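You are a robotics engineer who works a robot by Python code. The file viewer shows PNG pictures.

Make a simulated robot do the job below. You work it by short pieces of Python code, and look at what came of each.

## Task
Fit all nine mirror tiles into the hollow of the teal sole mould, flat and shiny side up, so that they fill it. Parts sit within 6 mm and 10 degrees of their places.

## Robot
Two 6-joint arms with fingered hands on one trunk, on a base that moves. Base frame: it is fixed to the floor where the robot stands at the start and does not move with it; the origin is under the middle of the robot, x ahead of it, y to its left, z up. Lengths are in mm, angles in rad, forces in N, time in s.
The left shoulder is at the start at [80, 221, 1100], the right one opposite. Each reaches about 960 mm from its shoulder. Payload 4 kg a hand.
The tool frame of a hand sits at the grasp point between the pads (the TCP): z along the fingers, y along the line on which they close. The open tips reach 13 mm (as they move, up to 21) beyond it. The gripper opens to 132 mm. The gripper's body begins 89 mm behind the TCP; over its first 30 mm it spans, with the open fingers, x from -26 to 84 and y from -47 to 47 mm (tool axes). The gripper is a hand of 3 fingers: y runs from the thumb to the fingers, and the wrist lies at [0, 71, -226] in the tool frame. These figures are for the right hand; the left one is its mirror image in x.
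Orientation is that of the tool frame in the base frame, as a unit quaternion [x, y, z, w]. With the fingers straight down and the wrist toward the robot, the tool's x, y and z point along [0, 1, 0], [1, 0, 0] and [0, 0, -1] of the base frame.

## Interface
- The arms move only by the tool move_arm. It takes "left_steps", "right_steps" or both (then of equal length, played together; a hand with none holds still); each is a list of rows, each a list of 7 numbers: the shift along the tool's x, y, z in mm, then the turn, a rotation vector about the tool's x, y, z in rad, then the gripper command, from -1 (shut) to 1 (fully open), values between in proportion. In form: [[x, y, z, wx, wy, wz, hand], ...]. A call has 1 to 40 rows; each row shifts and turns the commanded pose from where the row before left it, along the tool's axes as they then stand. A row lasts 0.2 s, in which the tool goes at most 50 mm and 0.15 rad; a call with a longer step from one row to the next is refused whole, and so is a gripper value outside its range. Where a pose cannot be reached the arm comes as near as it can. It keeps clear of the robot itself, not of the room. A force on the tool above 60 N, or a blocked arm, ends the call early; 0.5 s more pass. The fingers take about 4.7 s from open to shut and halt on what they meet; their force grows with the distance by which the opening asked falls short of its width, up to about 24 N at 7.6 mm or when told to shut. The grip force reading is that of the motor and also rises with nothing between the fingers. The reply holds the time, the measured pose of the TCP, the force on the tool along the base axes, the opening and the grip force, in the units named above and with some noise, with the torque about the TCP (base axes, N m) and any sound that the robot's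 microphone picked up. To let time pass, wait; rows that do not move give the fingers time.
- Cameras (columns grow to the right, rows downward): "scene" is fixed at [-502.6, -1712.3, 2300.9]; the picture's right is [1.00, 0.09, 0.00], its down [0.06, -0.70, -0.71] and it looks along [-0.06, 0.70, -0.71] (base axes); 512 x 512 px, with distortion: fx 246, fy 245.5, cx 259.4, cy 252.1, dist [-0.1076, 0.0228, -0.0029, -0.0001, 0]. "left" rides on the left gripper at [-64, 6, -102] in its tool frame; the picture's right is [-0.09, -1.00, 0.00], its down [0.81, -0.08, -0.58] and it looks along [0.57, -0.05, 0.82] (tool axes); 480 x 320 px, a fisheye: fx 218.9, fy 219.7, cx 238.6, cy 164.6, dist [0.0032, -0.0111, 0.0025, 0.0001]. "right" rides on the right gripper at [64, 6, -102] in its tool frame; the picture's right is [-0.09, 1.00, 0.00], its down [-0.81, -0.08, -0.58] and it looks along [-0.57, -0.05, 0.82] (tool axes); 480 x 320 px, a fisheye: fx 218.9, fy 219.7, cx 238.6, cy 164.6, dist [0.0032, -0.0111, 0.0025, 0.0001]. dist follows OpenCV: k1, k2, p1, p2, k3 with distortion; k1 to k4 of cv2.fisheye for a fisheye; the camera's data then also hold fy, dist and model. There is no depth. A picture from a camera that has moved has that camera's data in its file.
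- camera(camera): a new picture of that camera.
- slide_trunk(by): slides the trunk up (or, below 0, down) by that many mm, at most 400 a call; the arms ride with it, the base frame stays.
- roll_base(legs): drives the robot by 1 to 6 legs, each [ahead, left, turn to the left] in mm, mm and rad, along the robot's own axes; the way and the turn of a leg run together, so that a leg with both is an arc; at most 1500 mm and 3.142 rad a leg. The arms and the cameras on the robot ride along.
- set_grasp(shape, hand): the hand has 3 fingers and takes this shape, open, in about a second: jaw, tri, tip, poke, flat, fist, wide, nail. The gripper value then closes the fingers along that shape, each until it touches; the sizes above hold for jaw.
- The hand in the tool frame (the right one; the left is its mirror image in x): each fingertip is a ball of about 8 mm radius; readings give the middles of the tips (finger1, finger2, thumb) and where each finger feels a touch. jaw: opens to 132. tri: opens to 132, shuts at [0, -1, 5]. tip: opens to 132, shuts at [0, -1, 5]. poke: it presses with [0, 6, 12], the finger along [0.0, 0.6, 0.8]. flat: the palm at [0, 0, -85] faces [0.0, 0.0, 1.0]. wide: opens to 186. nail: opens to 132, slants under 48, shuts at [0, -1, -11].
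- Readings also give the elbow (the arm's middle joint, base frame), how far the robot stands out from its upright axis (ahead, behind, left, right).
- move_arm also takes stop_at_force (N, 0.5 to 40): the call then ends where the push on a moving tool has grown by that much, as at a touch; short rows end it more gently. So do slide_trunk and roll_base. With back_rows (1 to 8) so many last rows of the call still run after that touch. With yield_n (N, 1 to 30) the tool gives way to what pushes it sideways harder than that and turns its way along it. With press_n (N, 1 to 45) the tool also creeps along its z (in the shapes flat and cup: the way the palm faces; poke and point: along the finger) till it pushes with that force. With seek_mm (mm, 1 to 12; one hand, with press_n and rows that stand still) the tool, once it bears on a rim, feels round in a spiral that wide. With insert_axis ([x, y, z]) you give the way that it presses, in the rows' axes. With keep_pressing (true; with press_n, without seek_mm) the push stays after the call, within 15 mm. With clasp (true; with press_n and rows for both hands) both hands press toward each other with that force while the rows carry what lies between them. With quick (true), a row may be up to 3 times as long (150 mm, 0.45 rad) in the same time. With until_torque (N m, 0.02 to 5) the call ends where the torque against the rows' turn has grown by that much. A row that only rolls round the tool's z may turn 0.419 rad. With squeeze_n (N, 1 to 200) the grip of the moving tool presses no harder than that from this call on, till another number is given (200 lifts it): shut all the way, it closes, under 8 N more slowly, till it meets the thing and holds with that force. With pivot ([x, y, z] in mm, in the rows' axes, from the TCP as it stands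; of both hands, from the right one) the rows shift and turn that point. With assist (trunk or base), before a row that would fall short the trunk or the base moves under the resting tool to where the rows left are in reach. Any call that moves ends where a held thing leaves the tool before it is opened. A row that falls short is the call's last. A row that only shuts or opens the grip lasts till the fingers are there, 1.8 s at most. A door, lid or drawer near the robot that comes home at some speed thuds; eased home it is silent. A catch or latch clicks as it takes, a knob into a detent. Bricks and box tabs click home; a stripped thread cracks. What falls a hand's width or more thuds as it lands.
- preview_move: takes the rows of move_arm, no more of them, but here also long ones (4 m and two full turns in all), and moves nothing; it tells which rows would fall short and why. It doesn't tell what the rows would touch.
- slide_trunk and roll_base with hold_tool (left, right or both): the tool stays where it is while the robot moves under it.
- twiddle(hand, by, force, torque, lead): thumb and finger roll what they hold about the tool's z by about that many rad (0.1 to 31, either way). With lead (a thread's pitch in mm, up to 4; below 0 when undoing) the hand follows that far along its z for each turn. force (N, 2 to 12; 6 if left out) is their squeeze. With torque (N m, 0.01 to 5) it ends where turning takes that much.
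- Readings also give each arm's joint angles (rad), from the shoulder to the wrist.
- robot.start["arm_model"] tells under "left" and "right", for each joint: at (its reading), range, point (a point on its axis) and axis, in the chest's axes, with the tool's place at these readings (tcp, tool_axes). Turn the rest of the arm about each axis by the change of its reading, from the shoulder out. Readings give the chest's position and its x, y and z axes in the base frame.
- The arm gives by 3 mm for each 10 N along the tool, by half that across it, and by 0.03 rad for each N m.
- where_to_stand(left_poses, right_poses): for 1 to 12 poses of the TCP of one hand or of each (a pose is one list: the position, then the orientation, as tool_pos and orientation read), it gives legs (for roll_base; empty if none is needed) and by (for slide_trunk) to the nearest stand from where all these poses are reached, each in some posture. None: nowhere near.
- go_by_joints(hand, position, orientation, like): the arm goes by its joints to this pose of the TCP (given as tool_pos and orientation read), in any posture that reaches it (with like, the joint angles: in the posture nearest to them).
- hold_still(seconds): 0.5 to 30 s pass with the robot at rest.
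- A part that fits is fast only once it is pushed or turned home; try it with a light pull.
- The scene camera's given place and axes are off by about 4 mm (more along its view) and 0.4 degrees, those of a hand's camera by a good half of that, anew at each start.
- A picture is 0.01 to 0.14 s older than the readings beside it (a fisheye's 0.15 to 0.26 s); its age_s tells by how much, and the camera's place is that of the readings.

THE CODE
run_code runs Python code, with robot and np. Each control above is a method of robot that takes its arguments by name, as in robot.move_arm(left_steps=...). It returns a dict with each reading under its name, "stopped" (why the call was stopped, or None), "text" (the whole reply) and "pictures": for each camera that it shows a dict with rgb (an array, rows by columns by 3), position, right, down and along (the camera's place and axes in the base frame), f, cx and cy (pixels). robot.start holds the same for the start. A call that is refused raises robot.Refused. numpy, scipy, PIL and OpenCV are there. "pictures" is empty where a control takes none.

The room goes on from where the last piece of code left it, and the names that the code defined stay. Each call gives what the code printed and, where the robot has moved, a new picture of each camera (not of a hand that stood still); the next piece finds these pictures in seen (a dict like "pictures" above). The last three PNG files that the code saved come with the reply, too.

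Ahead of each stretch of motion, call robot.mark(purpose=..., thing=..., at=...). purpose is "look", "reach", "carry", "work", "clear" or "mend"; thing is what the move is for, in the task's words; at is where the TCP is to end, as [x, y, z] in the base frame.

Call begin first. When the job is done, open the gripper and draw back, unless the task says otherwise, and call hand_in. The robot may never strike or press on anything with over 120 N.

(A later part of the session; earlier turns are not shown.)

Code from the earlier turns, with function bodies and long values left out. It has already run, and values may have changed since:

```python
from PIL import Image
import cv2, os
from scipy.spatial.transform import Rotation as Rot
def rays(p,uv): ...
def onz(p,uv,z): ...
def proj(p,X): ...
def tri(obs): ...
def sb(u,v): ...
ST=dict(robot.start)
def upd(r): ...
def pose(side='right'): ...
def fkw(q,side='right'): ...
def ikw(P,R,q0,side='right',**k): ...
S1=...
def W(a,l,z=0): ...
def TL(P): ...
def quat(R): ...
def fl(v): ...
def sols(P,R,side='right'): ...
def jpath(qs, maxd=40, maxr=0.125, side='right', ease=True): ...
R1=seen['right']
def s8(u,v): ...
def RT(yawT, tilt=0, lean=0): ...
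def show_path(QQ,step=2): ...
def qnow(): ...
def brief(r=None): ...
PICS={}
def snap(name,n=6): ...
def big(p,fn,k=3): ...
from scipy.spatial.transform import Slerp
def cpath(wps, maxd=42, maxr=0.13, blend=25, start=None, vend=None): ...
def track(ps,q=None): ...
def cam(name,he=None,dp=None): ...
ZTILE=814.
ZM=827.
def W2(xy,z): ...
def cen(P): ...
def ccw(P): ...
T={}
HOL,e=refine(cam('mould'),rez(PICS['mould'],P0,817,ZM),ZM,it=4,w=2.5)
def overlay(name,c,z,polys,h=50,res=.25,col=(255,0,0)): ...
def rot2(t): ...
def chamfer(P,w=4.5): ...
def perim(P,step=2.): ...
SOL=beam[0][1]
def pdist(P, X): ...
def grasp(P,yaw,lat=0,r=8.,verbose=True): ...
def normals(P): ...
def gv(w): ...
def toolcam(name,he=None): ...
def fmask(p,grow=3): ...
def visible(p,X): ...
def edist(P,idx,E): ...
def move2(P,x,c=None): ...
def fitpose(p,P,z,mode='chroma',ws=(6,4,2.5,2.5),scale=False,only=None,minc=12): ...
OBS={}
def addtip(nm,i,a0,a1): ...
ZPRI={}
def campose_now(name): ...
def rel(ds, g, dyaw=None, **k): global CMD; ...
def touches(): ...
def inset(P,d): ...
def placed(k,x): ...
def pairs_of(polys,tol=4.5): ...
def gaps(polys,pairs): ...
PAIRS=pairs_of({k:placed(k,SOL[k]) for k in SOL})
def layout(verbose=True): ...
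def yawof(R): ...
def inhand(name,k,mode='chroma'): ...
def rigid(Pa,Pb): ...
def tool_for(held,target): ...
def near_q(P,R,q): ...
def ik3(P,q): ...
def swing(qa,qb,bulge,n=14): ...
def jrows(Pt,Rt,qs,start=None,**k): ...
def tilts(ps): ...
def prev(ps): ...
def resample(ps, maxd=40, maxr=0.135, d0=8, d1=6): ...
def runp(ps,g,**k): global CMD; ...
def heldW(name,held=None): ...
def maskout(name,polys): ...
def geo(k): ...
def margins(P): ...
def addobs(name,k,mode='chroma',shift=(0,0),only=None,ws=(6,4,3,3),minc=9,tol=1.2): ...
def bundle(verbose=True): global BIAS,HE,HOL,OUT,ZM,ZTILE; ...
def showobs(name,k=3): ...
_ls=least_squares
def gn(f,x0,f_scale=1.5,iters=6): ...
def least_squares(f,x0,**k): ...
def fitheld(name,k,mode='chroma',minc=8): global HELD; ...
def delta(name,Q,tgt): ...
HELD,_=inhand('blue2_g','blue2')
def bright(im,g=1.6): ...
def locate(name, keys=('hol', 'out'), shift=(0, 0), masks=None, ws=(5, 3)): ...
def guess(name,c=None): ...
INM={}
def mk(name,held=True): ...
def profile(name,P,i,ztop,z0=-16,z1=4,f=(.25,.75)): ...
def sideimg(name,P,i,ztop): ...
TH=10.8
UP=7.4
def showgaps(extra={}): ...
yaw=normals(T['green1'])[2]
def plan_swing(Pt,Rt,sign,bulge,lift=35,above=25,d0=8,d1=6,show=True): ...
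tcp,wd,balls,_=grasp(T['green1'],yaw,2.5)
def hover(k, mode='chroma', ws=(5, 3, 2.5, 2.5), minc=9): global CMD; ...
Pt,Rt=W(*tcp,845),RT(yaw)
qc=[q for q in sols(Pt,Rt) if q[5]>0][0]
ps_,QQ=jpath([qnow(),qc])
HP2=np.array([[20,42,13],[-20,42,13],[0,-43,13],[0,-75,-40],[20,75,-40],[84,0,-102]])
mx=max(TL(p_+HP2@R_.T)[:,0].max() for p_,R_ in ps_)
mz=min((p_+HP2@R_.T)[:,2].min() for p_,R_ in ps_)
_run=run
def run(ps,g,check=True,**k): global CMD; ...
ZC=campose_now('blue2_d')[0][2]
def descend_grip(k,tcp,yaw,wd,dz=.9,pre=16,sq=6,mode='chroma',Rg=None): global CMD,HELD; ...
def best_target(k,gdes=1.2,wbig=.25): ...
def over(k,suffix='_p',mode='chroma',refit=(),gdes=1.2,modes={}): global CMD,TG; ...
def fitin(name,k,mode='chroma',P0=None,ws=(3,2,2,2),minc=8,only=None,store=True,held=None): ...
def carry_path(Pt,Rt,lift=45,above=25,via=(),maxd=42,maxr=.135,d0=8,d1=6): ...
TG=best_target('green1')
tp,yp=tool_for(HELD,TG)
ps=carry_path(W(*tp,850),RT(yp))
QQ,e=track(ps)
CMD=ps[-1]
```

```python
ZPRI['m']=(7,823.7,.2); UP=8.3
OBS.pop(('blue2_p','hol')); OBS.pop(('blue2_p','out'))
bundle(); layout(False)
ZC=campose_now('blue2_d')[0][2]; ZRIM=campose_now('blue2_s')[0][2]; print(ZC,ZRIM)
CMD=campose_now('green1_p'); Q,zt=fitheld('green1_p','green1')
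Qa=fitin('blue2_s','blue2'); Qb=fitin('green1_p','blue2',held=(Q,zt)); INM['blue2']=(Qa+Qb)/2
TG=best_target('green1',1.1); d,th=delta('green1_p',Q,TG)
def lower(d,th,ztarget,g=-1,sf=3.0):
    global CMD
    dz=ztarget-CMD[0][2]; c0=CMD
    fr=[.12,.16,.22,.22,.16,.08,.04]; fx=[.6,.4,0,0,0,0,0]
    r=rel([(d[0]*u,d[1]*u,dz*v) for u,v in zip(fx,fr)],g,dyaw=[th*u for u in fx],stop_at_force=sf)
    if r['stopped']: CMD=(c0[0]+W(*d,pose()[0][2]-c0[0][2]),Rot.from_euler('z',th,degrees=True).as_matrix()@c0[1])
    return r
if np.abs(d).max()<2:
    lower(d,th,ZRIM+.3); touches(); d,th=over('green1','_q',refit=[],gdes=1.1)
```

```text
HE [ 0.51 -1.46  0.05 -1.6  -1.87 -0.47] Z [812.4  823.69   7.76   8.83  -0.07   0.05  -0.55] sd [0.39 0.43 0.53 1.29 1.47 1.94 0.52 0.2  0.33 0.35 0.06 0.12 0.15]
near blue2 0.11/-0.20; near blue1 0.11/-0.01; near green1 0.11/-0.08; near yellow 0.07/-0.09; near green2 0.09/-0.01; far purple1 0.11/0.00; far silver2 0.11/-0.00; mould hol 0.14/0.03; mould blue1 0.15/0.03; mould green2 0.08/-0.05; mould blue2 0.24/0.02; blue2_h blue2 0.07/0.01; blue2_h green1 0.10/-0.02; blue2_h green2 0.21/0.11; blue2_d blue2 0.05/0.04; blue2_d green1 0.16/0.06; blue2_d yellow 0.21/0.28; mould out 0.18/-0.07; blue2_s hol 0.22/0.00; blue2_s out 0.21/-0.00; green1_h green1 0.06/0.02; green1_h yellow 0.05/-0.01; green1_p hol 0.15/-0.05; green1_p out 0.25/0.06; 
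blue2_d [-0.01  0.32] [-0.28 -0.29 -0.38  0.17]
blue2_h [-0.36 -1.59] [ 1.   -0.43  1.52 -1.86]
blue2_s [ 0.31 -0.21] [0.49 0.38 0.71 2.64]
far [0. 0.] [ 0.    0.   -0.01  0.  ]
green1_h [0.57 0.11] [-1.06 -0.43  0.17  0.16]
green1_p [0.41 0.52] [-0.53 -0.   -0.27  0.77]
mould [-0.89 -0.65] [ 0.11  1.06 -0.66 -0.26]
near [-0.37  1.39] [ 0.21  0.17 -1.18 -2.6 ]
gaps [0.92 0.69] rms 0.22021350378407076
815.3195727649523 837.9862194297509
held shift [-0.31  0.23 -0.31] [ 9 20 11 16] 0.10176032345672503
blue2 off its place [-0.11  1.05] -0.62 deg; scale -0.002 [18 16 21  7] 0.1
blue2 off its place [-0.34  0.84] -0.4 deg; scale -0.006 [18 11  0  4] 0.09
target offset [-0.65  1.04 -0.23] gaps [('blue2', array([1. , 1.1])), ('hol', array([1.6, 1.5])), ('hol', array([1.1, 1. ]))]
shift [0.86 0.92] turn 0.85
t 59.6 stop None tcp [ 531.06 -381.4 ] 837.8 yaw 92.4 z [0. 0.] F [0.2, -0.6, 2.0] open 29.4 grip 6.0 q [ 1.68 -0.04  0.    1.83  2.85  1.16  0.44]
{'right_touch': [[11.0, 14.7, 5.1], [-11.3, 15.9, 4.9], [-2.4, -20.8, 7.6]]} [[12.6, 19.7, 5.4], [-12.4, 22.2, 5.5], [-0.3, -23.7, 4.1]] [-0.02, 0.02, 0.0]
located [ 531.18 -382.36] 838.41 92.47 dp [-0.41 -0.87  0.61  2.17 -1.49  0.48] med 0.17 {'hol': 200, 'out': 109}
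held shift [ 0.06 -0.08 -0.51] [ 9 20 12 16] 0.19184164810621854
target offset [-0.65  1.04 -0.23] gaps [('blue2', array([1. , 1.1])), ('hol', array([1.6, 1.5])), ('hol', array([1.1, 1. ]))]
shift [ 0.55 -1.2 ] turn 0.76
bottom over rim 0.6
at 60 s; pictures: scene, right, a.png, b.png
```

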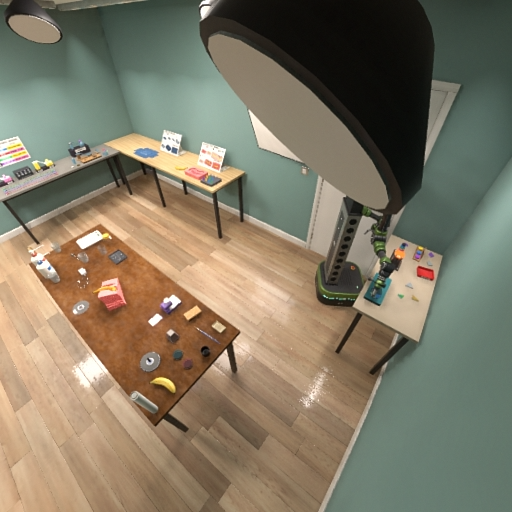

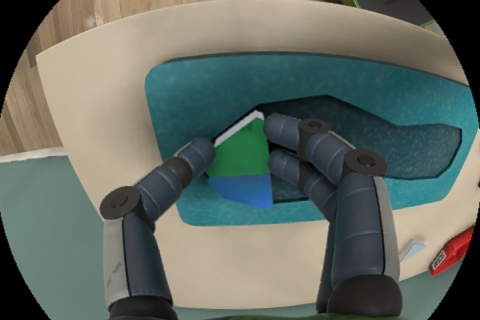

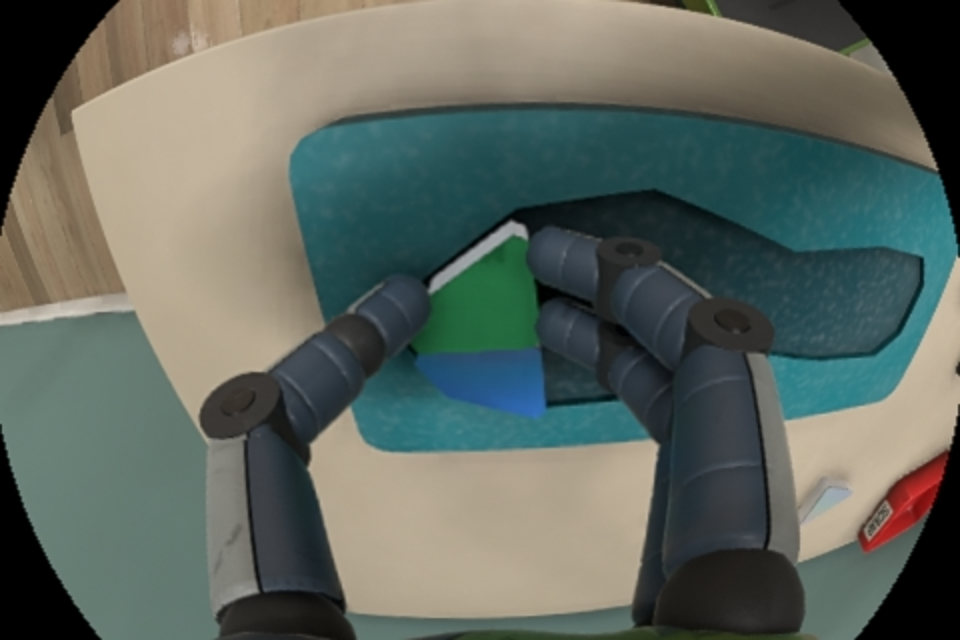

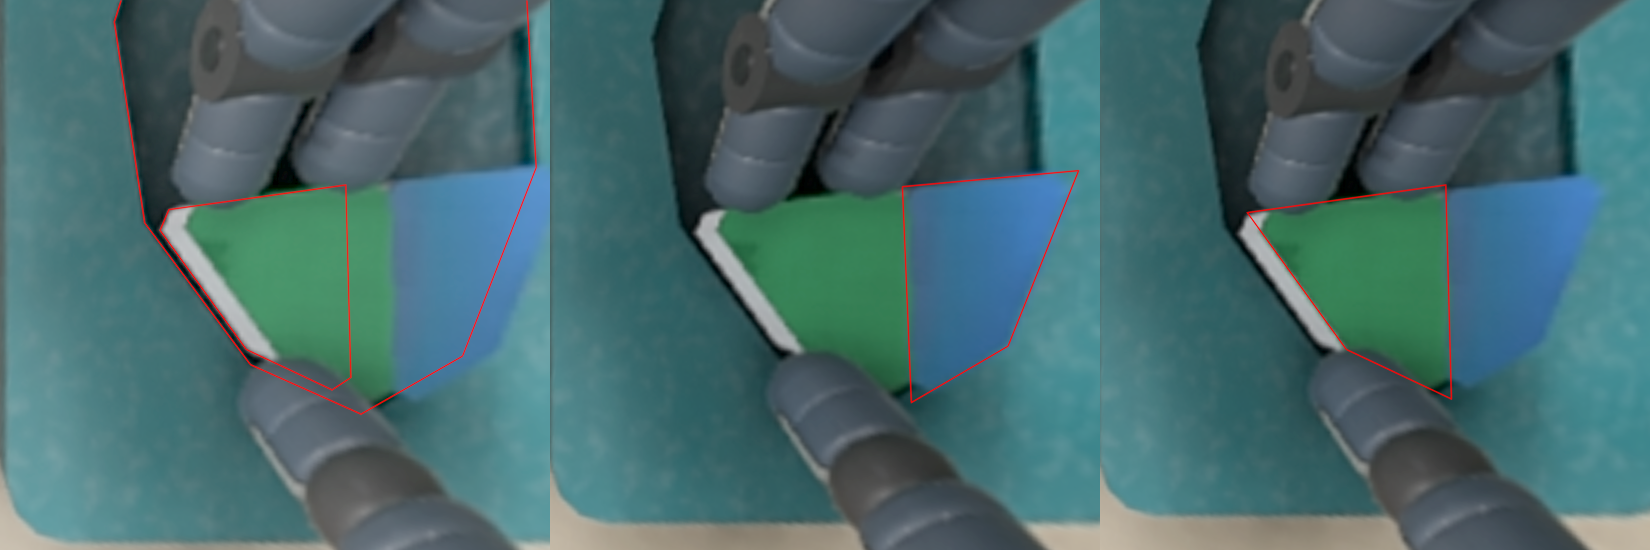

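```python
def release(k,extra=9,mode='chroma',refit=(),modes={},thing=None):
    global CMD
    Q,zt=heldW([n for n in PICS if n.startswith(k+'_')][-1])
    robot.mark(purpose='clear',thing=thing or 'mirror tile',at=fl(CMD[0]))
    global OPEN; OPEN=ST['right_opening']+extra
    rel([(0,0,0)],gv(OPEN)); INM[k]=Q
    look(k+'_s',[k]+list(refit),{**modes,k:mode})
def look(nm,refit,modes={},c=None,h=55):
    global CMD
    p=snap(nm); guess(nm); big(p,'a.png',2); CMD=locate(nm,masks=mk(nm,False))
    for m in refit: fitin(nm,m,modes.get(m,'chroma'))
    showgaps(); c=TL(CMD[0]) if c is None else c
    Image.fromarray(np.hstack([bright(overlay(nm,c,ZM,[HOL],h=h,res=h/350)),bright(overlay(nm,c,ZM+UP,list(INM.values()),h=h,res=h/350),1.3)])).save('b.png')
def tipsC(): X=CMD[0]+np.array(ST['right_fingertips'])@CMD[1].T; return np.c_[TL(X),X[:,2]]
release('green1',refit=['blue2'],thing='green toe mirror tile'); print(tipsC(),ST['right_fingertips'])
```

```text
t 61.1 stop None tcp [ 530.66 -381.89] 836.1 yaw 92.4 z [-0.1  0.1] F [1.5, 1.0, 2.7] open 37.4 grip 0.0 q [ 1.68 -0.04  0.    1.83  2.85  1.16  0.44]
located [ 531.16 -381.78] 837.69 92.51 dp [ 0.48 -0.17  1.59 -1.77 -1.74  1.21] med 0.14 {'hol': 194, 'out': 109}
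green1 off its place [0.22 3.91] 0.03 deg; scale 0.003 [ 9 20 18 16] 0.1
blue2 off its place [-0.33  0.83] -0.15 deg; scale -0.005 [18 16 21  9] 0.09
blue2/hol7 [1.5 1.4]; blue2/hol6 [1.8 2.1]; blue2/green1 [-0.1  0. ]; green1/hol5 [4.6 4.6]; green1/hol4 [3.4 3.5]
[[ 518.56 -357.    832.91]
 [ 542.19 -354.96  832.71]
 [ 532.24 -408.65  834.27]] [[11.5, 25.3, 4.8], [-12.2, 26.3, 5.0], [0.1, -26.9, 3.4]]
at 61 s; pictures: scene, right, a.png, b.png
```

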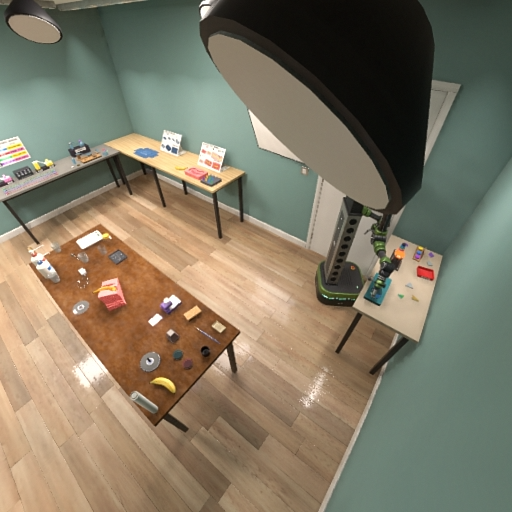

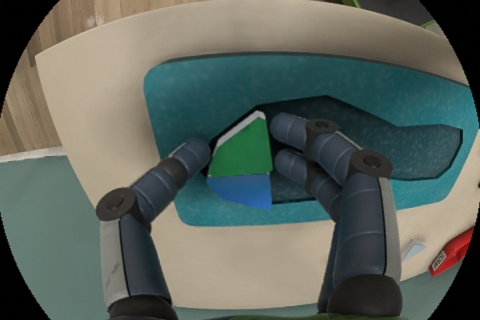

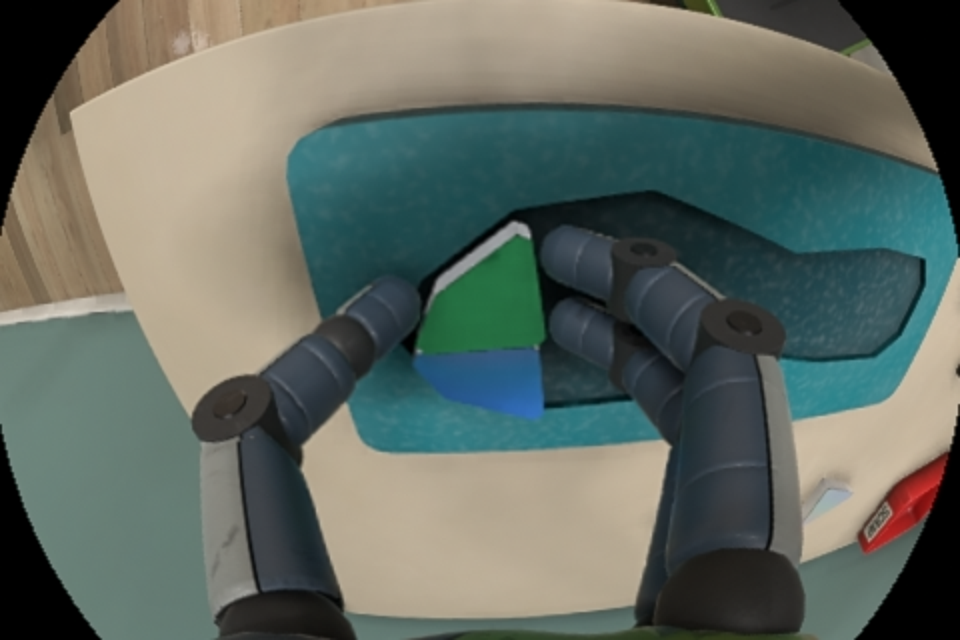

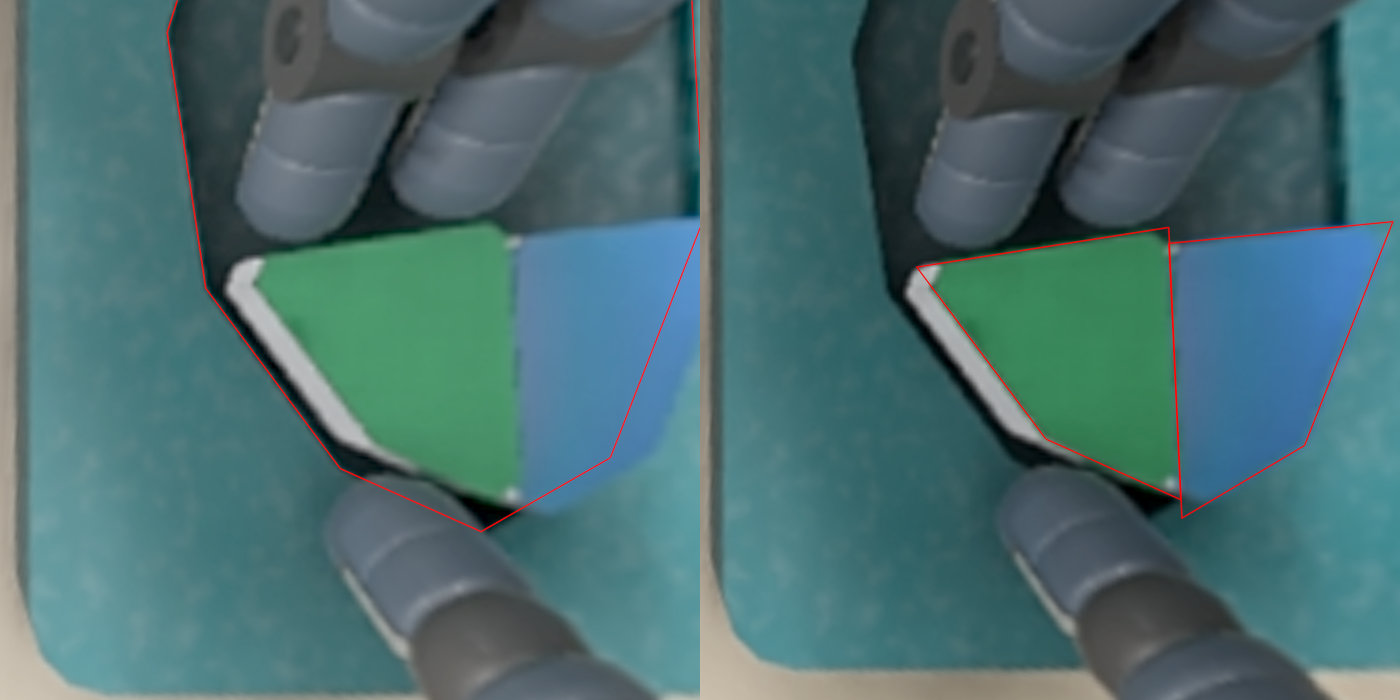

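```python
def push_len(Pfinal,u,which=(0,1),tips=None):
    tp_=tipsC() if tips is None else tips; ss=np.arange(0,40,.05); out=[]
    for i in which:
        r_=8.8 if i==2 else 7.75; h=max(0,tp_[i,2]-ZM-UP); r_=np.sqrt(r_**2-h**2)
        D,_=pdist(chamfer(Pfinal),tp_[i,:2]+ss[:,None]*u); out.append(ss[np.argmax(D<=r_)] if (D<=r_).any() else np.nan)
    return np.array(out)
def unit(deg): return np.array([np.cos(np.radians(deg)),np.sin(np.radians(deg))])
u=unit(-94); Pf=placed('green1',SOL['green1'])+[-.1,-.6]
print(push_len(INM['green1'],u)); Ls=push_len(Pf,u); print(Ls)
Lp=Ls.min()+.2
robot.mark(purpose='work',thing='green toe mirror tile',at=fl(CMD[0]+W(*(u*Lp),1)))
fr=[.08,.16,.2,.2,.16,.12,.08]
c0=CMD
r=rel([(0,0,.9)]+[(*(u*Lp*f_),0) for f_ in fr],gv(OPEN),stop_at_force=3.0)
look('green1_t',['green1','blue2'])
```

```text
[2.6 0.9]
[7.15 5.4 ]
t 63.1 stop None tcp [ 530.71 -387.99] 840.3 yaw 92.4 z [-0.1  0.1] F [1.1, 0.2, 0.6] open 37.4 grip 0.1 q [ 1.68 -0.02  0.    1.82  2.86  1.16  0.43]
located [ 530.7  -387.51] 838.27 92.52 dp [ 0.24  0.42 -2.03 -1.52 -0.06  1.31] med 0.22 {'hol': 215, 'out': 106}
green1 off its place [0.28 0.04] 0.31 deg; scale 0.008 [ 9 20 12 16] 0.1
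blue2 off its place [-0.3  1. ] -0.17 deg; scale -0.000 [18 16 21  9] 0.09
blue2/hol7 [1.6 1.5]; blue2/hol6 [1.9 2.2]; blue2/green1 [0.1 0.1]; green1/hol5 [1.1 1.2]; green1/hol4 [1.  1.2]
at 63 s; pictures: scene, right, a.png, b.png
```

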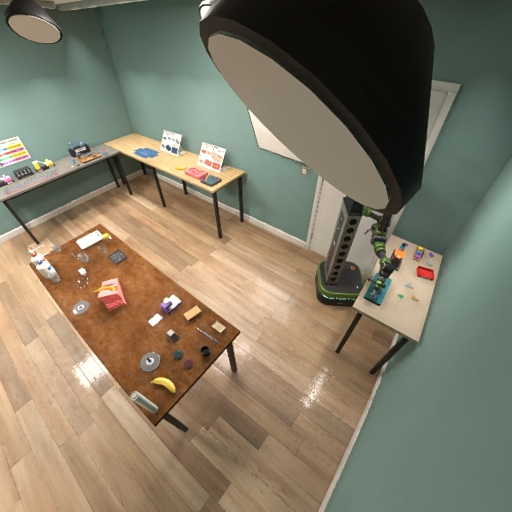

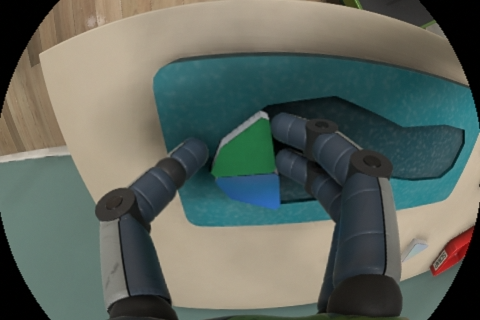

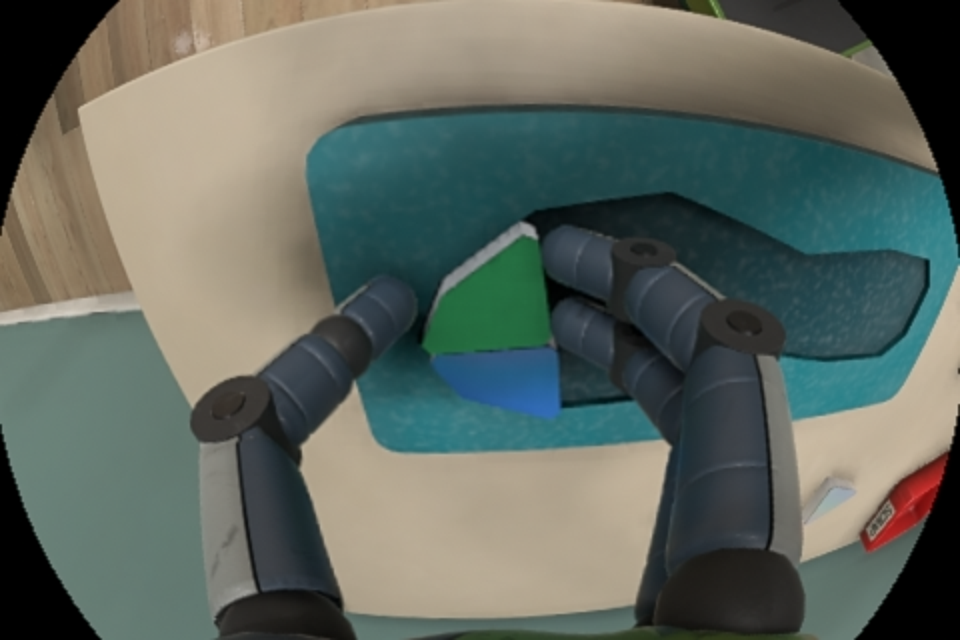

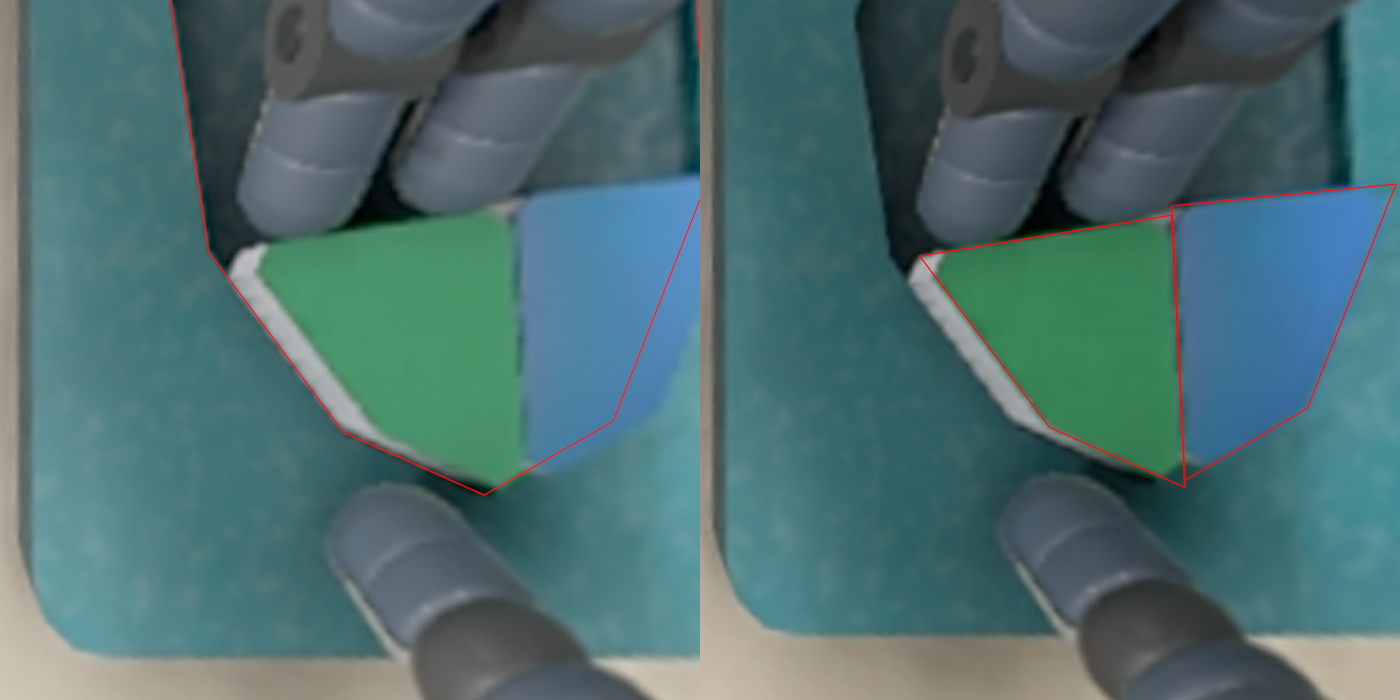

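```python
k='silver2'; print(normals(T[k]),np.degrees(SOL[k][2]))
for yaw in (normals(T[k])[0]+360+x for x in (4,7,10)):
    for lat in (-2,0,2): tcp,wd,balls,_=grasp(T[k],yaw,lat)
    print(sols(W(*tcp,816),RT(yaw)))
    yp=yaw+np.degrees(SOL[k][2])
    for lean in (0,-4,4): 
        Rl=RT(yp,0,lean); print('  place',lean,'thumb dz',round((Rl@[0,-50,0])[2],1),[q for q in sols(W(*(SOL[k][:2]+[1,1.5]),837),Rl) if q[5]<0],ikw(W(*(SOL[k][:2]+[1,1.5]),837),Rl,[1.8,0,0,1.7,.7,-1.6,1.9],clip=False)[0][0])
k='purple1'; print(normals(T[k]),np.degrees(SOL[k][2]))
for yaw in (normals(T[k])[0]+360+x for x in (0,-4,-8)):
    for lat in (0,3,6): tcp,wd,balls,_=grasp(T[k],yaw,lat)
    print(sols(W(*tcp,816),RT(yaw)))
    yp=yaw+np.degrees(SOL[k][2])
    for up in (0,60,100,130,160):
        print('  place',up,[[q for q in sols(W(*(SOL[k][:2]+[4,4]),842-up),RT(yp,0,lean)) if q[5]<0] for lean in (-7,)])
X,e=tri([(cam('far'),sb(593,187)),(R1,(770/6+269.6,60/6-.4))]); print('sign',TL(X),X[2],e)
X,e=tri([(cam('far'),sb(654,510)),(S1,s8(690,218))]); print('sign',TL(X),X[2],e)
X,e=tri([(cam('near'),sb(1436,632)),(S1,s8(508,205))]); print('heel',TL(X),X[2],e)
```

```text
[-149.95  -59.82   43.88  152.74] -21.613201379582193
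tcp [834.02 253.39] yaw 214.0 width 34.1 finger diff 1.6 angles [ -4.  -4. -10.] to corner [11.7  4.7 22.2]
tcp [835.22 251.79] yaw 214.0 width 34.6 finger diff 1.6 angles [ -4.  -4. -10.] to corner [ 9.7  6.7 20.2]
tcp [836.43 250.19] yaw 214.0 width 35.1 finger diff 1.6 angles [ -4.  -4. -10.] to corner [ 7.7  8.7 18.2]
[array([ 0.12,  0.2 ,  0.  ,  1.48,  0.12, -1.  ,  2.96])]
  place 0 thumb dz 0.0 [] 1.8989606976504523
  place -4 thumb dz -3.5 [array([ 1.86,  0.02,  0.  ,  1.78,  0.63, -1.72,  1.75])] 1.8577949092778812
  place 4 thumb dz 3.5 [] 1.9392690480049508
tcp [833.93 253.23] yaw 217.0 width 34.1 finger diff 2.9 angles [-7. -7. -7.] to corner [10.3  6.  23.5]
tcp [835.13 251.64] yaw 217.0 width 34.6 finger diff 2.9 angles [-7. -7. -7.] to corner [ 8.3  8.  21.5]
tcp [836.34 250.04] yaw 217.0 width 35.1 finger diff 2.9 angles [-7. -7. -7.] to corner [ 6.2 10.  19.5]
[array([ 0.13,  0.2 ,  0.  ,  1.48,  0.16, -1.  ,  2.89])]
  place 0 thumb dz 0.0 [] 1.8988873541392068
  place -4 thumb dz -3.5 [array([ 1.86,  0.03,  0.  ,  1.77,  0.64, -1.75,  1.71])] 1.8580462470839791
  place 4 thumb dz 3.5 [] 1.9387204051768232
tcp [833.86 253.07] yaw 220.0 width 34.2 finger diff 4.2 angles [-10. -10.  -4.] to corner [ 8.8  7.3 24.8]
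tcp [835.05 251.46] yaw 220.0 width 34.6 finger diff 4.2 angles [-10. -10.  -4.] to corner [ 6.7  9.3 22.8]
tcp [836.25 249.86] yaw 220.0 width 35.1 finger diff 4.1 angles [-10. -10.  -4.] to corner [ 4.7 11.4 20.8]
[array([ 0.14,  0.2 ,  0.  ,  1.48,  0.21, -1.01,  2.82])]
  place 0 thumb dz 0.0 [] 1.8983236793815124
  place -4 thumb dz -3.5 [array([ 1.86,  0.03,  0.  ,  1.76,  0.64, -1.78,  1.67])] 1.8579144289375686
  place 4 thumb dz 3.5 [] 1.937587263892299
[-124.42  -37.4    38.42  161.54] 40.559456984468156
tcp [826.32 374.89] yaw 235.6 width 46.7 finger diff 0.0 angles [-0. -0. 17.] to corner [10.9  1.3 23.4]
tcp [828.53 372.81] yaw 235.6 width 45.8 finger diff 0.0 angles [-0. -0. 17.] to corner [ 7.9  4.3 25.2]
tcp [830.75 370.74] yaw 235.6 width 44.9 finger diff 0.0 angles [-0. -0. 17.] to corner [ 4.9  7.3 22.1]
[array([-0.05,  0.38,  0.  ,  1.22, -2.86,  0.96, -0.45]), array([-0.05,  0.38,  0.  ,  1.22,  0.28, -0.96,  2.7 ])]
  place 0 [[]]
  place 60 [[]]
  place 100 [[]]
  place 130 [[array([ 1.66,  0.2 ,  0.  ,  1.2 ,  0.21, -1.94,  0.39])]]
  place 160 [[array([ 1.66,  0.23,  0.  ,  1.06,  0.2 , -1.83,  0.37])]]
tcp [826.01 374.75] yaw 231.6 width 46.2 finger diff -1.6 angles [ 4. -4. 13.] to corner [13.2  0.  25.5]
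tcp [828.19 372.68] yaw 231.6 width 45.3 finger diff -1.6 angles [ 4.  4. 13.] to corner [10.2  1.9 23.1]
tcp [830.39 370.62] yaw 231.6 width 44.4 finger diff -1.6 angles [ 4.  4. 13.] to corner [ 7.2  4.9 20. ]
[array([-0.05,  0.38,  0.  ,  1.23,  0.22, -0.94,  2.79])]
  place 0 [[]]
  place 60 [[]]
  place 100 [[]]
  place 130 [[array([ 1.66,  0.2 ,  0.  ,  1.2 ,  0.25, -1.92,  0.46])]]
  place 160 [[array([ 1.66,  0.23,  0.  ,  1.07,  0.24, -1.82,  0.43])]]
tcp [825.76 374.75] yaw 227.6 width 45.6 finger diff -2.5 angles [  8. -18.   9.] to corner [15.5  0.  24.1]
tcp [827.83 372.57] yaw 227.6 width 45.2 finger diff -3.3 angles [8. 4. 9.] to corner [12.5  0.  21.1]
tcp [830.01 370.51] yaw 227.6 width 44.3 finger diff -3.3 angles [8. 8. 9.] to corner [ 9.4  2.5 18. ]
[array([-0.06,  0.37,  0.  ,  1.24,  0.16, -0.93,  2.89])]
  place 0 [[]]
  place 60 [[]]
  place 100 [[array([ 1.67,  0.17,  0.  ,  1.33,  0.29, -2.  ,  0.55])]]
  place 130 [[array([ 1.67,  0.19,  0.  ,  1.21,  0.28, -1.91,  0.52])]]
  place 160 [[array([ 1.67,  0.22,  0.  ,  1.07,  0.27, -1.81,  0.49])]]
sign [754.41 265.8 ] 861.1798156106539 [2.2, 2.2]
sign [756.96 382.48] 854.4957956545975 [1.5, 1.5]
heel [571.81 203.99] 902.1394673531207 [1.5, 1.5]
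at 63 s; pictures: none, as the robot has not moved
```

```python
tc=toolcam('far')
for nm,uv,x in [('mid132',(1190,505),24),('mid44',(1137,490),24),('mid24',(1097,482),24),('dist132',(1137,390),22),('dist44',(993,378),22),('tmid132',(305,622),13),('tmid44',(337,610),13),('tdist44',(492,503),8)]:
    d=rays(tc,[sb(*uv)])[0]; o=tc['position']; print(nm,o+d*(x-o[0])/d[0])
print('sign top',TL(onz(cam('far'),[sb(583,187),sb(600,184),sb(646,513),sb(662,511)],858)))
print('tray',TL(onz(cam('far'),[sb(335,75),sb(480,0)],825)))
k='silver2'; yaw=217.; tcp,wd,balls,_=grasp(T[k],yaw,0)
Pt,Rt=W(*tcp,850),RT(yaw)
def plan_swing(Pt,Rt,sign,bulge,lift=35,above=25,d0=8,d1=6,show=True,pre=(),post=()):
    qa=near_q(CMD[0]+[0,0,lift],CMD[1],qnow()); qc=[q for q in sols(Pt,Rt) if q[5]*sign>0][0]; qb=near_q(Pt+[0,0,above],Rt,qc)
    ps0,QQ=jrows(Pt,Rt,swing(qa,qb,bulge)+[qc],maxd=8,maxr=.03); P0=np.array([p for p,r in ps0]); best=None
    for mr in np.arange(.118,.143,.003):
      for md in (36,40,44):
        ps=resample(ps0,md,mr,d0=d0,d1=d1); j=[np.linalg.norm(P0-p,axis=1).argmin() for p,r in ps]; m=np.abs(QQ[j,5]).min()
        if best is None or m>best[0]: best=(m,ps)
    ps=best[1]
    if show: show_path(QQ,8); print('min q6',best[0],'tilt',max(tilts(ps)),len(ps),prev(ps))
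    return ps
ps=plan_swing(Pt,Rt,-1,(110,-40,70),above=55)
```

```text
mid132 [ 24.    53.92 -53.55]
mid44 [ 24.    48.23 -49.92]
mid24 [ 24.    43.74 -47.78]
dist132 [ 22.    65.6  -22.53]
dist44 [ 22.    42.25 -17.07]
tmid132 [ 13.   -55.28 -51.02]
tmid44 [ 13.   -50.73 -48.73]
tdist44 [  8.   -37.21 -19.52]
sign top [[760.49 263.04]
 [754.39 263.43]
 [760.96 382.21]
 [754.99 382.45]]
tray [[875.39 161.53]
 [798.89 152.98]]
tcp [835.13 251.64] yaw 217.0 width 34.6 finger diff 2.9 angles [-7. -7. -7.] to corner [ 8.3  8.  21.5]
Traceback (most recent call last):
  File "code50", line 19, in <module>
    ps=plan_swing(Pt,Rt,-1,(110,-40,70),above=55)
  File "code50", line 10, in plan_swing
    qa=near_q(CMD[0]+[0,0,lift],CMD[1],qnow()); qc=[q for q in sols(Pt,Rt) if q[5]*sign>0][0]; qb=near_q(Pt+[0,0,above],Rt,qc)
  File "code29", line 4, in near_q
    q,e=ikw(P,R,q); assert e<1,('ik',e,q); return q
                           ^^^
AssertionError: ('ik', np.float64(1.5282631088551721), array([ 1.68, -0.01,  0.  ,  1.91,  2.86,  1.25,  0.41]))
at 63 s; pictures: none, as the robot has not moved
```

```python
BOX=dict(shoe=((520,5,800),(625,240,932)),sign=((753,260,800),(763,385,862)),rack=((693,220,800),(757,420,838)),tray=((750,25,800),(900,170,826)),mould=((480,-438,800),(614,-142,833)),wallA=((942,-2000,0),(1100,900,2500)),wallL=((-500,570,0),(1100,900,2500)),table=((440,-560,760),(920,450,802)))
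HS=[((12,y,z),r) for y,z,r in [(35,5,8),(45,-18,12),(50,-50,14),(40,-85,16)]]; HS+=[((-c[0],c[1],c[2]),r) for c,r in HS]+[((0,-c[1],c[2]),r) for c,r in HS]
HS+=[((64,6,-108),28),((30,0,-115),40),((0,0,-120),52),((0,25,-170),52),((0,71,-226),62)]
HSC=np.array([c for c,r in HS],float); HSR=np.array([r for c,r in HS],float)
def clearance(QQ):
    out={k:1e9 for k in BOX}
    for q in QQ:
        p,R,pts=fkw(q); X=np.vstack([p+HSC@R.T]+[pts[3]+(pts[5]-pts[3])*t for t in np.linspace(0,1,6)]); r=np.r_[HSR,[70,62,58,58,58,60]]; X=np.c_[TL(X),X[:,2]]
        for k,(lo,hi) in BOX.items(): out[k]=min(out[k],(np.linalg.norm(X-np.clip(X,lo,hi),axis=1)-r).min())
    return {k:round(v) for k,v in out.items()}
def Rz(d): return Rot.from_euler('z',d,degrees=True).as_matrix()
def plan_swing(Pt,Rt,sign,bulge,lift=(0,0,35),above=25,d0=8,d1=6,show=True,dy0=0,dy1=0):
    qa=near_q(CMD[0]+W(*lift),Rz(dy0)@CMD[1],qnow()); qc=[q for q in sols(Pt,Rt) if q[5]*sign>0][0]; qb=near_q(Pt+[0,0,above],Rz(dy1)@Rt,qc)
    ps0,QQ=jrows(Pt,Rt,swing(qa,qb,bulge)+[qc],maxd=4,maxr=.015); P0=np.array([p for p,r in ps0]); best=None
    for mr in np.arange(.118,.143,.003):
      for md in (36,40,44):
        ps=resample(ps0,md,mr,d0=d0,d1=d1); j=[np.linalg.norm(P0-p,axis=1).argmin() for p,r in ps]; m=np.abs(QQ[j,5]).min()
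        if best is None or m>best[0]: best=(m,ps,np.abs(np.diff(QQ[j],axis=0)).max())
    ps=best[1]
    if show: show_path(QQ,16); print('min q6',best[0],'max dq',best[2],'tilt',max(tilts(ps)),len(ps),prev(ps),clearance(QQ[::3]))
    return ps
ps=plan_swing(Pt,Rt,-1,(100,-40,80),lift=(0,2,35),above=55,dy0=-2.5)
```

```text
tcp [ 531. -387.] 838 elb [379. -10.] 1025 wr [ 528. -318.] 1064 [ 1.68 -0.02  0.    1.82  2.86  1.16  0.43]
tcp [ 548. -373.] 878 elb [371.   6.] 1024 wr [ 544. -282.] 1097 [ 1.59 -0.07  0.    1.97  2.76  1.2   0.53]
tcp [ 588. -338.] 898 elb [339.  46.] 1026 wr [ 563. -206.] 1092 [ 1.41 -0.21  0.    2.08  2.58  1.03  0.69]
tcp [ 629. -303.] 917 elb [302.  66.] 1032 wr [ 569. -145.] 1082 [ 1.23 -0.32  0.    2.14  2.4   0.86  0.86]
tcp [ 667. -267.] 934 elb [271.  71.] 1040 wr [ 567. -101.] 1070 [ 1.09 -0.4   0.    2.16  2.21  0.69  1.03]
tcp [ 704. -227.] 948 elb [248.  68.] 1046 wr [563. -72.] 1057 [ 0.98 -0.45  0.    2.16  2.02  0.51  1.21]
tcp [ 738. -184.] 960 elb [237.  63.] 1049 wr [560. -55.] 1046 [ 0.92 -0.47  0.    2.15  1.82  0.32  1.39]
tcp [ 769. -135.] 968 elb [235.  58.] 1049 wr [562. -47.] 1041 [ 0.87 -0.47  0.    2.13  1.61  0.12  1.59]
tcp [795. -83.] 971 elb [242.  51.] 1046 wr [573. -42.] 1043 [ 0.84 -0.45  0.    2.12  1.39 -0.09  1.79]
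tcp [813. -27.] 968 elb [257.  41.] 1040 wr [593. -36.] 1053 [ 0.79 -0.4   0.    2.12  1.17 -0.29  1.99]
tcp [825.  29.] 961 elb [282.  28.] 1033 wr [621. -21.] 1069 [ 0.71 -0.33  0.    2.11  0.95 -0.49  2.19]
tcp [832.  86.] 949 elb [319.  17.] 1026 wr [658.   9.] 1088 [ 0.59 -0.22  0.    2.09  0.73 -0.7   2.39]
tcp [835. 146.] 934 elb [369.  16.] 1024 wr [700.  61.] 1108 [ 0.43 -0.09  0.    2.02  0.52 -0.9   2.59]
tcp [836. 205.] 917 elb [427.  35.] 1029 wr [744. 134.] 1123 [ 0.26  0.07  0.    1.88  0.31 -1.1   2.78]
tcp [836. 252.] 898 elb [476.  67.] 1044 wr [779. 209.] 1123 [ 0.13  0.23  0.    1.69  0.14 -1.23  2.93]
tcp [835. 252.] 850 elb [468.  64.] 1041 wr [779. 209.] 1076 [ 0.13  0.2   0.    1.58  0.15 -1.1   2.91]
min q6 0.046751768966577 max dq 0.1355958098366674 tilt 55 30 right hand would fall short: row 11, 12, 13, 14, 17, 18, 19, 20, 21, 22, 23, 24, 25 (row 11: the arm would meet the robot's body; short by 32.0 mm and 0.14 rad; another posture of the arm reaches the last pose; with assist the robot looks for a place from which the rows are in reach) {'shoe': 50, 'sign': 27, 'rack': 34, 'tray': 46, 'mould': -8, 'wallA': 44, 'wallL': 266, 'table': 23}
at 63 s; pictures: scene
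```

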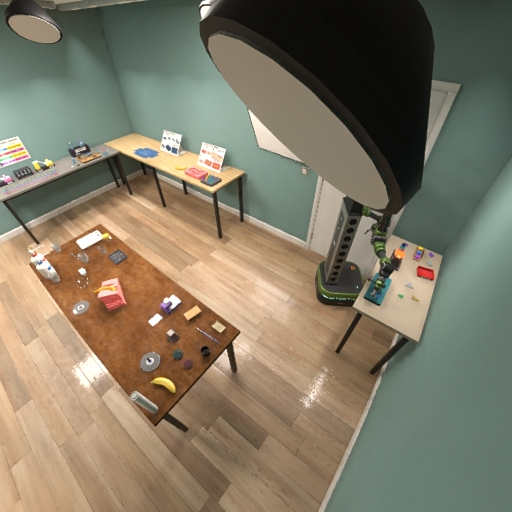

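```python
def plan_swing(Pt,Rt,sign,bulge,lift=(0,0,35),above=25,d0=8,d1=6,show=True,dy0=0,dy1=0):
    qa=near_q(CMD[0]+W(*lift),Rz(dy0)@CMD[1],qnow()); qc=[q for q in sols(Pt,Rt) if q[5]*sign>0][0]; qb=near_q(Pt+[0,0,above],Rz(dy1)@Rt,qc)
    ps0,QQ=jrows(Pt,Rt,swing(qa,qb,bulge)+[qc],maxd=3,maxr=.01)
    j=np.abs(QQ[:,5]).argmin(); ps=resample(ps0[:j-6],43,.14,d0,99)+resample(ps0[j+7:],43,.14,99,d1)
    if show: show_path(QQ,24); print('q6',QQ[[j-7,j+7],5],'tilt',max(tilts(ps)),len(ps),prev(ps),clearance(QQ[::4]))
    return ps
ps=plan_swing(Pt,Rt,-1,(150,-95,85),lift=(0,2,35),above=55,dy0=-2.5)
```

```text
tcp [ 531. -387.] 838 elb [379. -10.] 1025 wr [ 528. -318.] 1064 [ 1.68 -0.02  0.    1.82  2.86  1.16  0.43]
tcp [ 555. -376.] 881 elb [373.   4.] 1024 wr [ 550. -282.] 1097 [ 1.58 -0.06  0.    1.96  2.75  1.19  0.54]
tcp [ 606. -353.] 901 elb [351.  32.] 1024 wr [ 578. -217.] 1092 [ 1.4  -0.16  0.    2.04  2.57  1.02  0.7 ]
tcp [ 656. -329.] 921 elb [329.  45.] 1026 wr [ 594. -166.] 1081 [ 1.24 -0.23  0.    2.07  2.38  0.85  0.87]
tcp [ 705. -300.] 939 elb [311.  49.] 1029 wr [ 603. -129.] 1067 [ 1.11 -0.27  0.    2.06  2.19  0.67  1.05]
tcp [ 751. -267.] 955 elb [301.  48.] 1030 wr [ 608. -105.] 1052 [ 1.03 -0.29  0.    2.04  1.99  0.48  1.24]
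tcp [ 792. -226.] 967 elb [297.  46.] 1031 wr [612. -91.] 1041 [ 0.97 -0.3   0.    2.01  1.78  0.28  1.43]
tcp [ 825. -178.] 974 elb [297.  43.] 1031 wr [617. -84.] 1037 [ 0.94 -0.3   0.    1.99  1.55  0.07  1.64]
tcp [ 849. -123.] 975 elb [302.  39.] 1029 wr [626. -77.] 1041 [ 0.91 -0.28  0.    2.    1.33 -0.14  1.84]
tcp [861. -64.] 971 elb [312.  32.] 1028 wr [640. -66.] 1055 [ 0.85 -0.25  0.    2.01  1.11 -0.34  2.04]
tcp [866.  -2.] 962 elb [327.  24.] 1026 wr [661. -44.] 1073 [ 0.76 -0.21  0.    2.03  0.9  -0.54  2.24]
tcp [863.  64.] 949 elb [353.  17.] 1024 wr [689.  -5.] 1093 [ 0.63 -0.14  0.    2.02  0.7  -0.73  2.43]
tcp [856. 131.] 934 elb [390.  18.] 1024 wr [721.  53.] 1111 [ 0.46 -0.04  0.    1.97  0.49 -0.92  2.61]
tcp [846. 199.] 916 elb [437.  37.] 1031 wr [754. 132.] 1124 [ 0.27  0.1   0.    1.86  0.29 -1.11  2.8 ]
tcp [836. 252.] 892 elb [475.  67.] 1043 wr [779. 209.] 1118 [ 0.13  0.22  0.    1.67  0.14 -1.21  2.93]
tcp [835. 252.] 850 elb [468.  64.] 1041 wr [779. 209.] 1076 [ 0.13  0.2   0.    1.58  0.15 -1.1   2.91]
q6 [ 0.06 -0.06] tilt 57 30 every row is in reach {'shoe': 50, 'sign': 29, 'rack': 37, 'tray': 49, 'mould': -8, 'wallA': 40, 'wallL': 266, 'table': 23}
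at 63 s; pictures: scene
```

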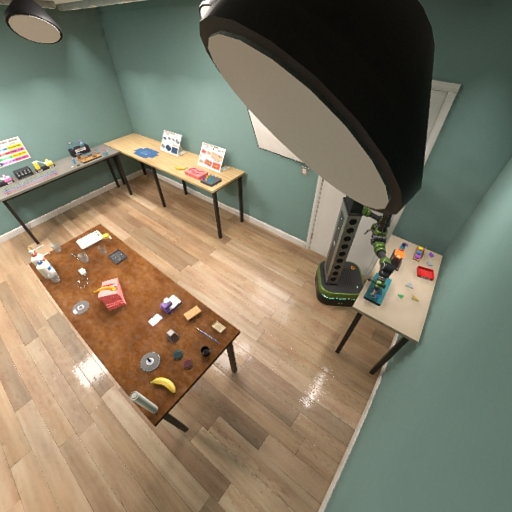

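```python
robot.mark(purpose='reach',thing='grey mirror tile',at=fl(W(*tcp,816)))
runp(ps,gv(wd+16)); CMD=ps[-1]
Q=hover('silver2'); big(PICS['silver2_h'],'a.png',2)
```

```text
t 69.5 stop None tcp [828.36 253.44] 853.9 yaw -142.8 z [0.2 0.2] F [1.0, -0.6, -0.1] open 50.5 grip 0.0 q [ 0.12  0.19  0.    1.61  0.15 -1.11  2.92]
  dev (array([-6.77,  1.8 ,  3.9 ]), array([ 3.57, -2.69,  3.59]))
seen [ 0.07  0.24 -0.26 18.52] [ 0 21 33] 0.1
at 70 s; pictures: scene, right, b.png, a.png
```

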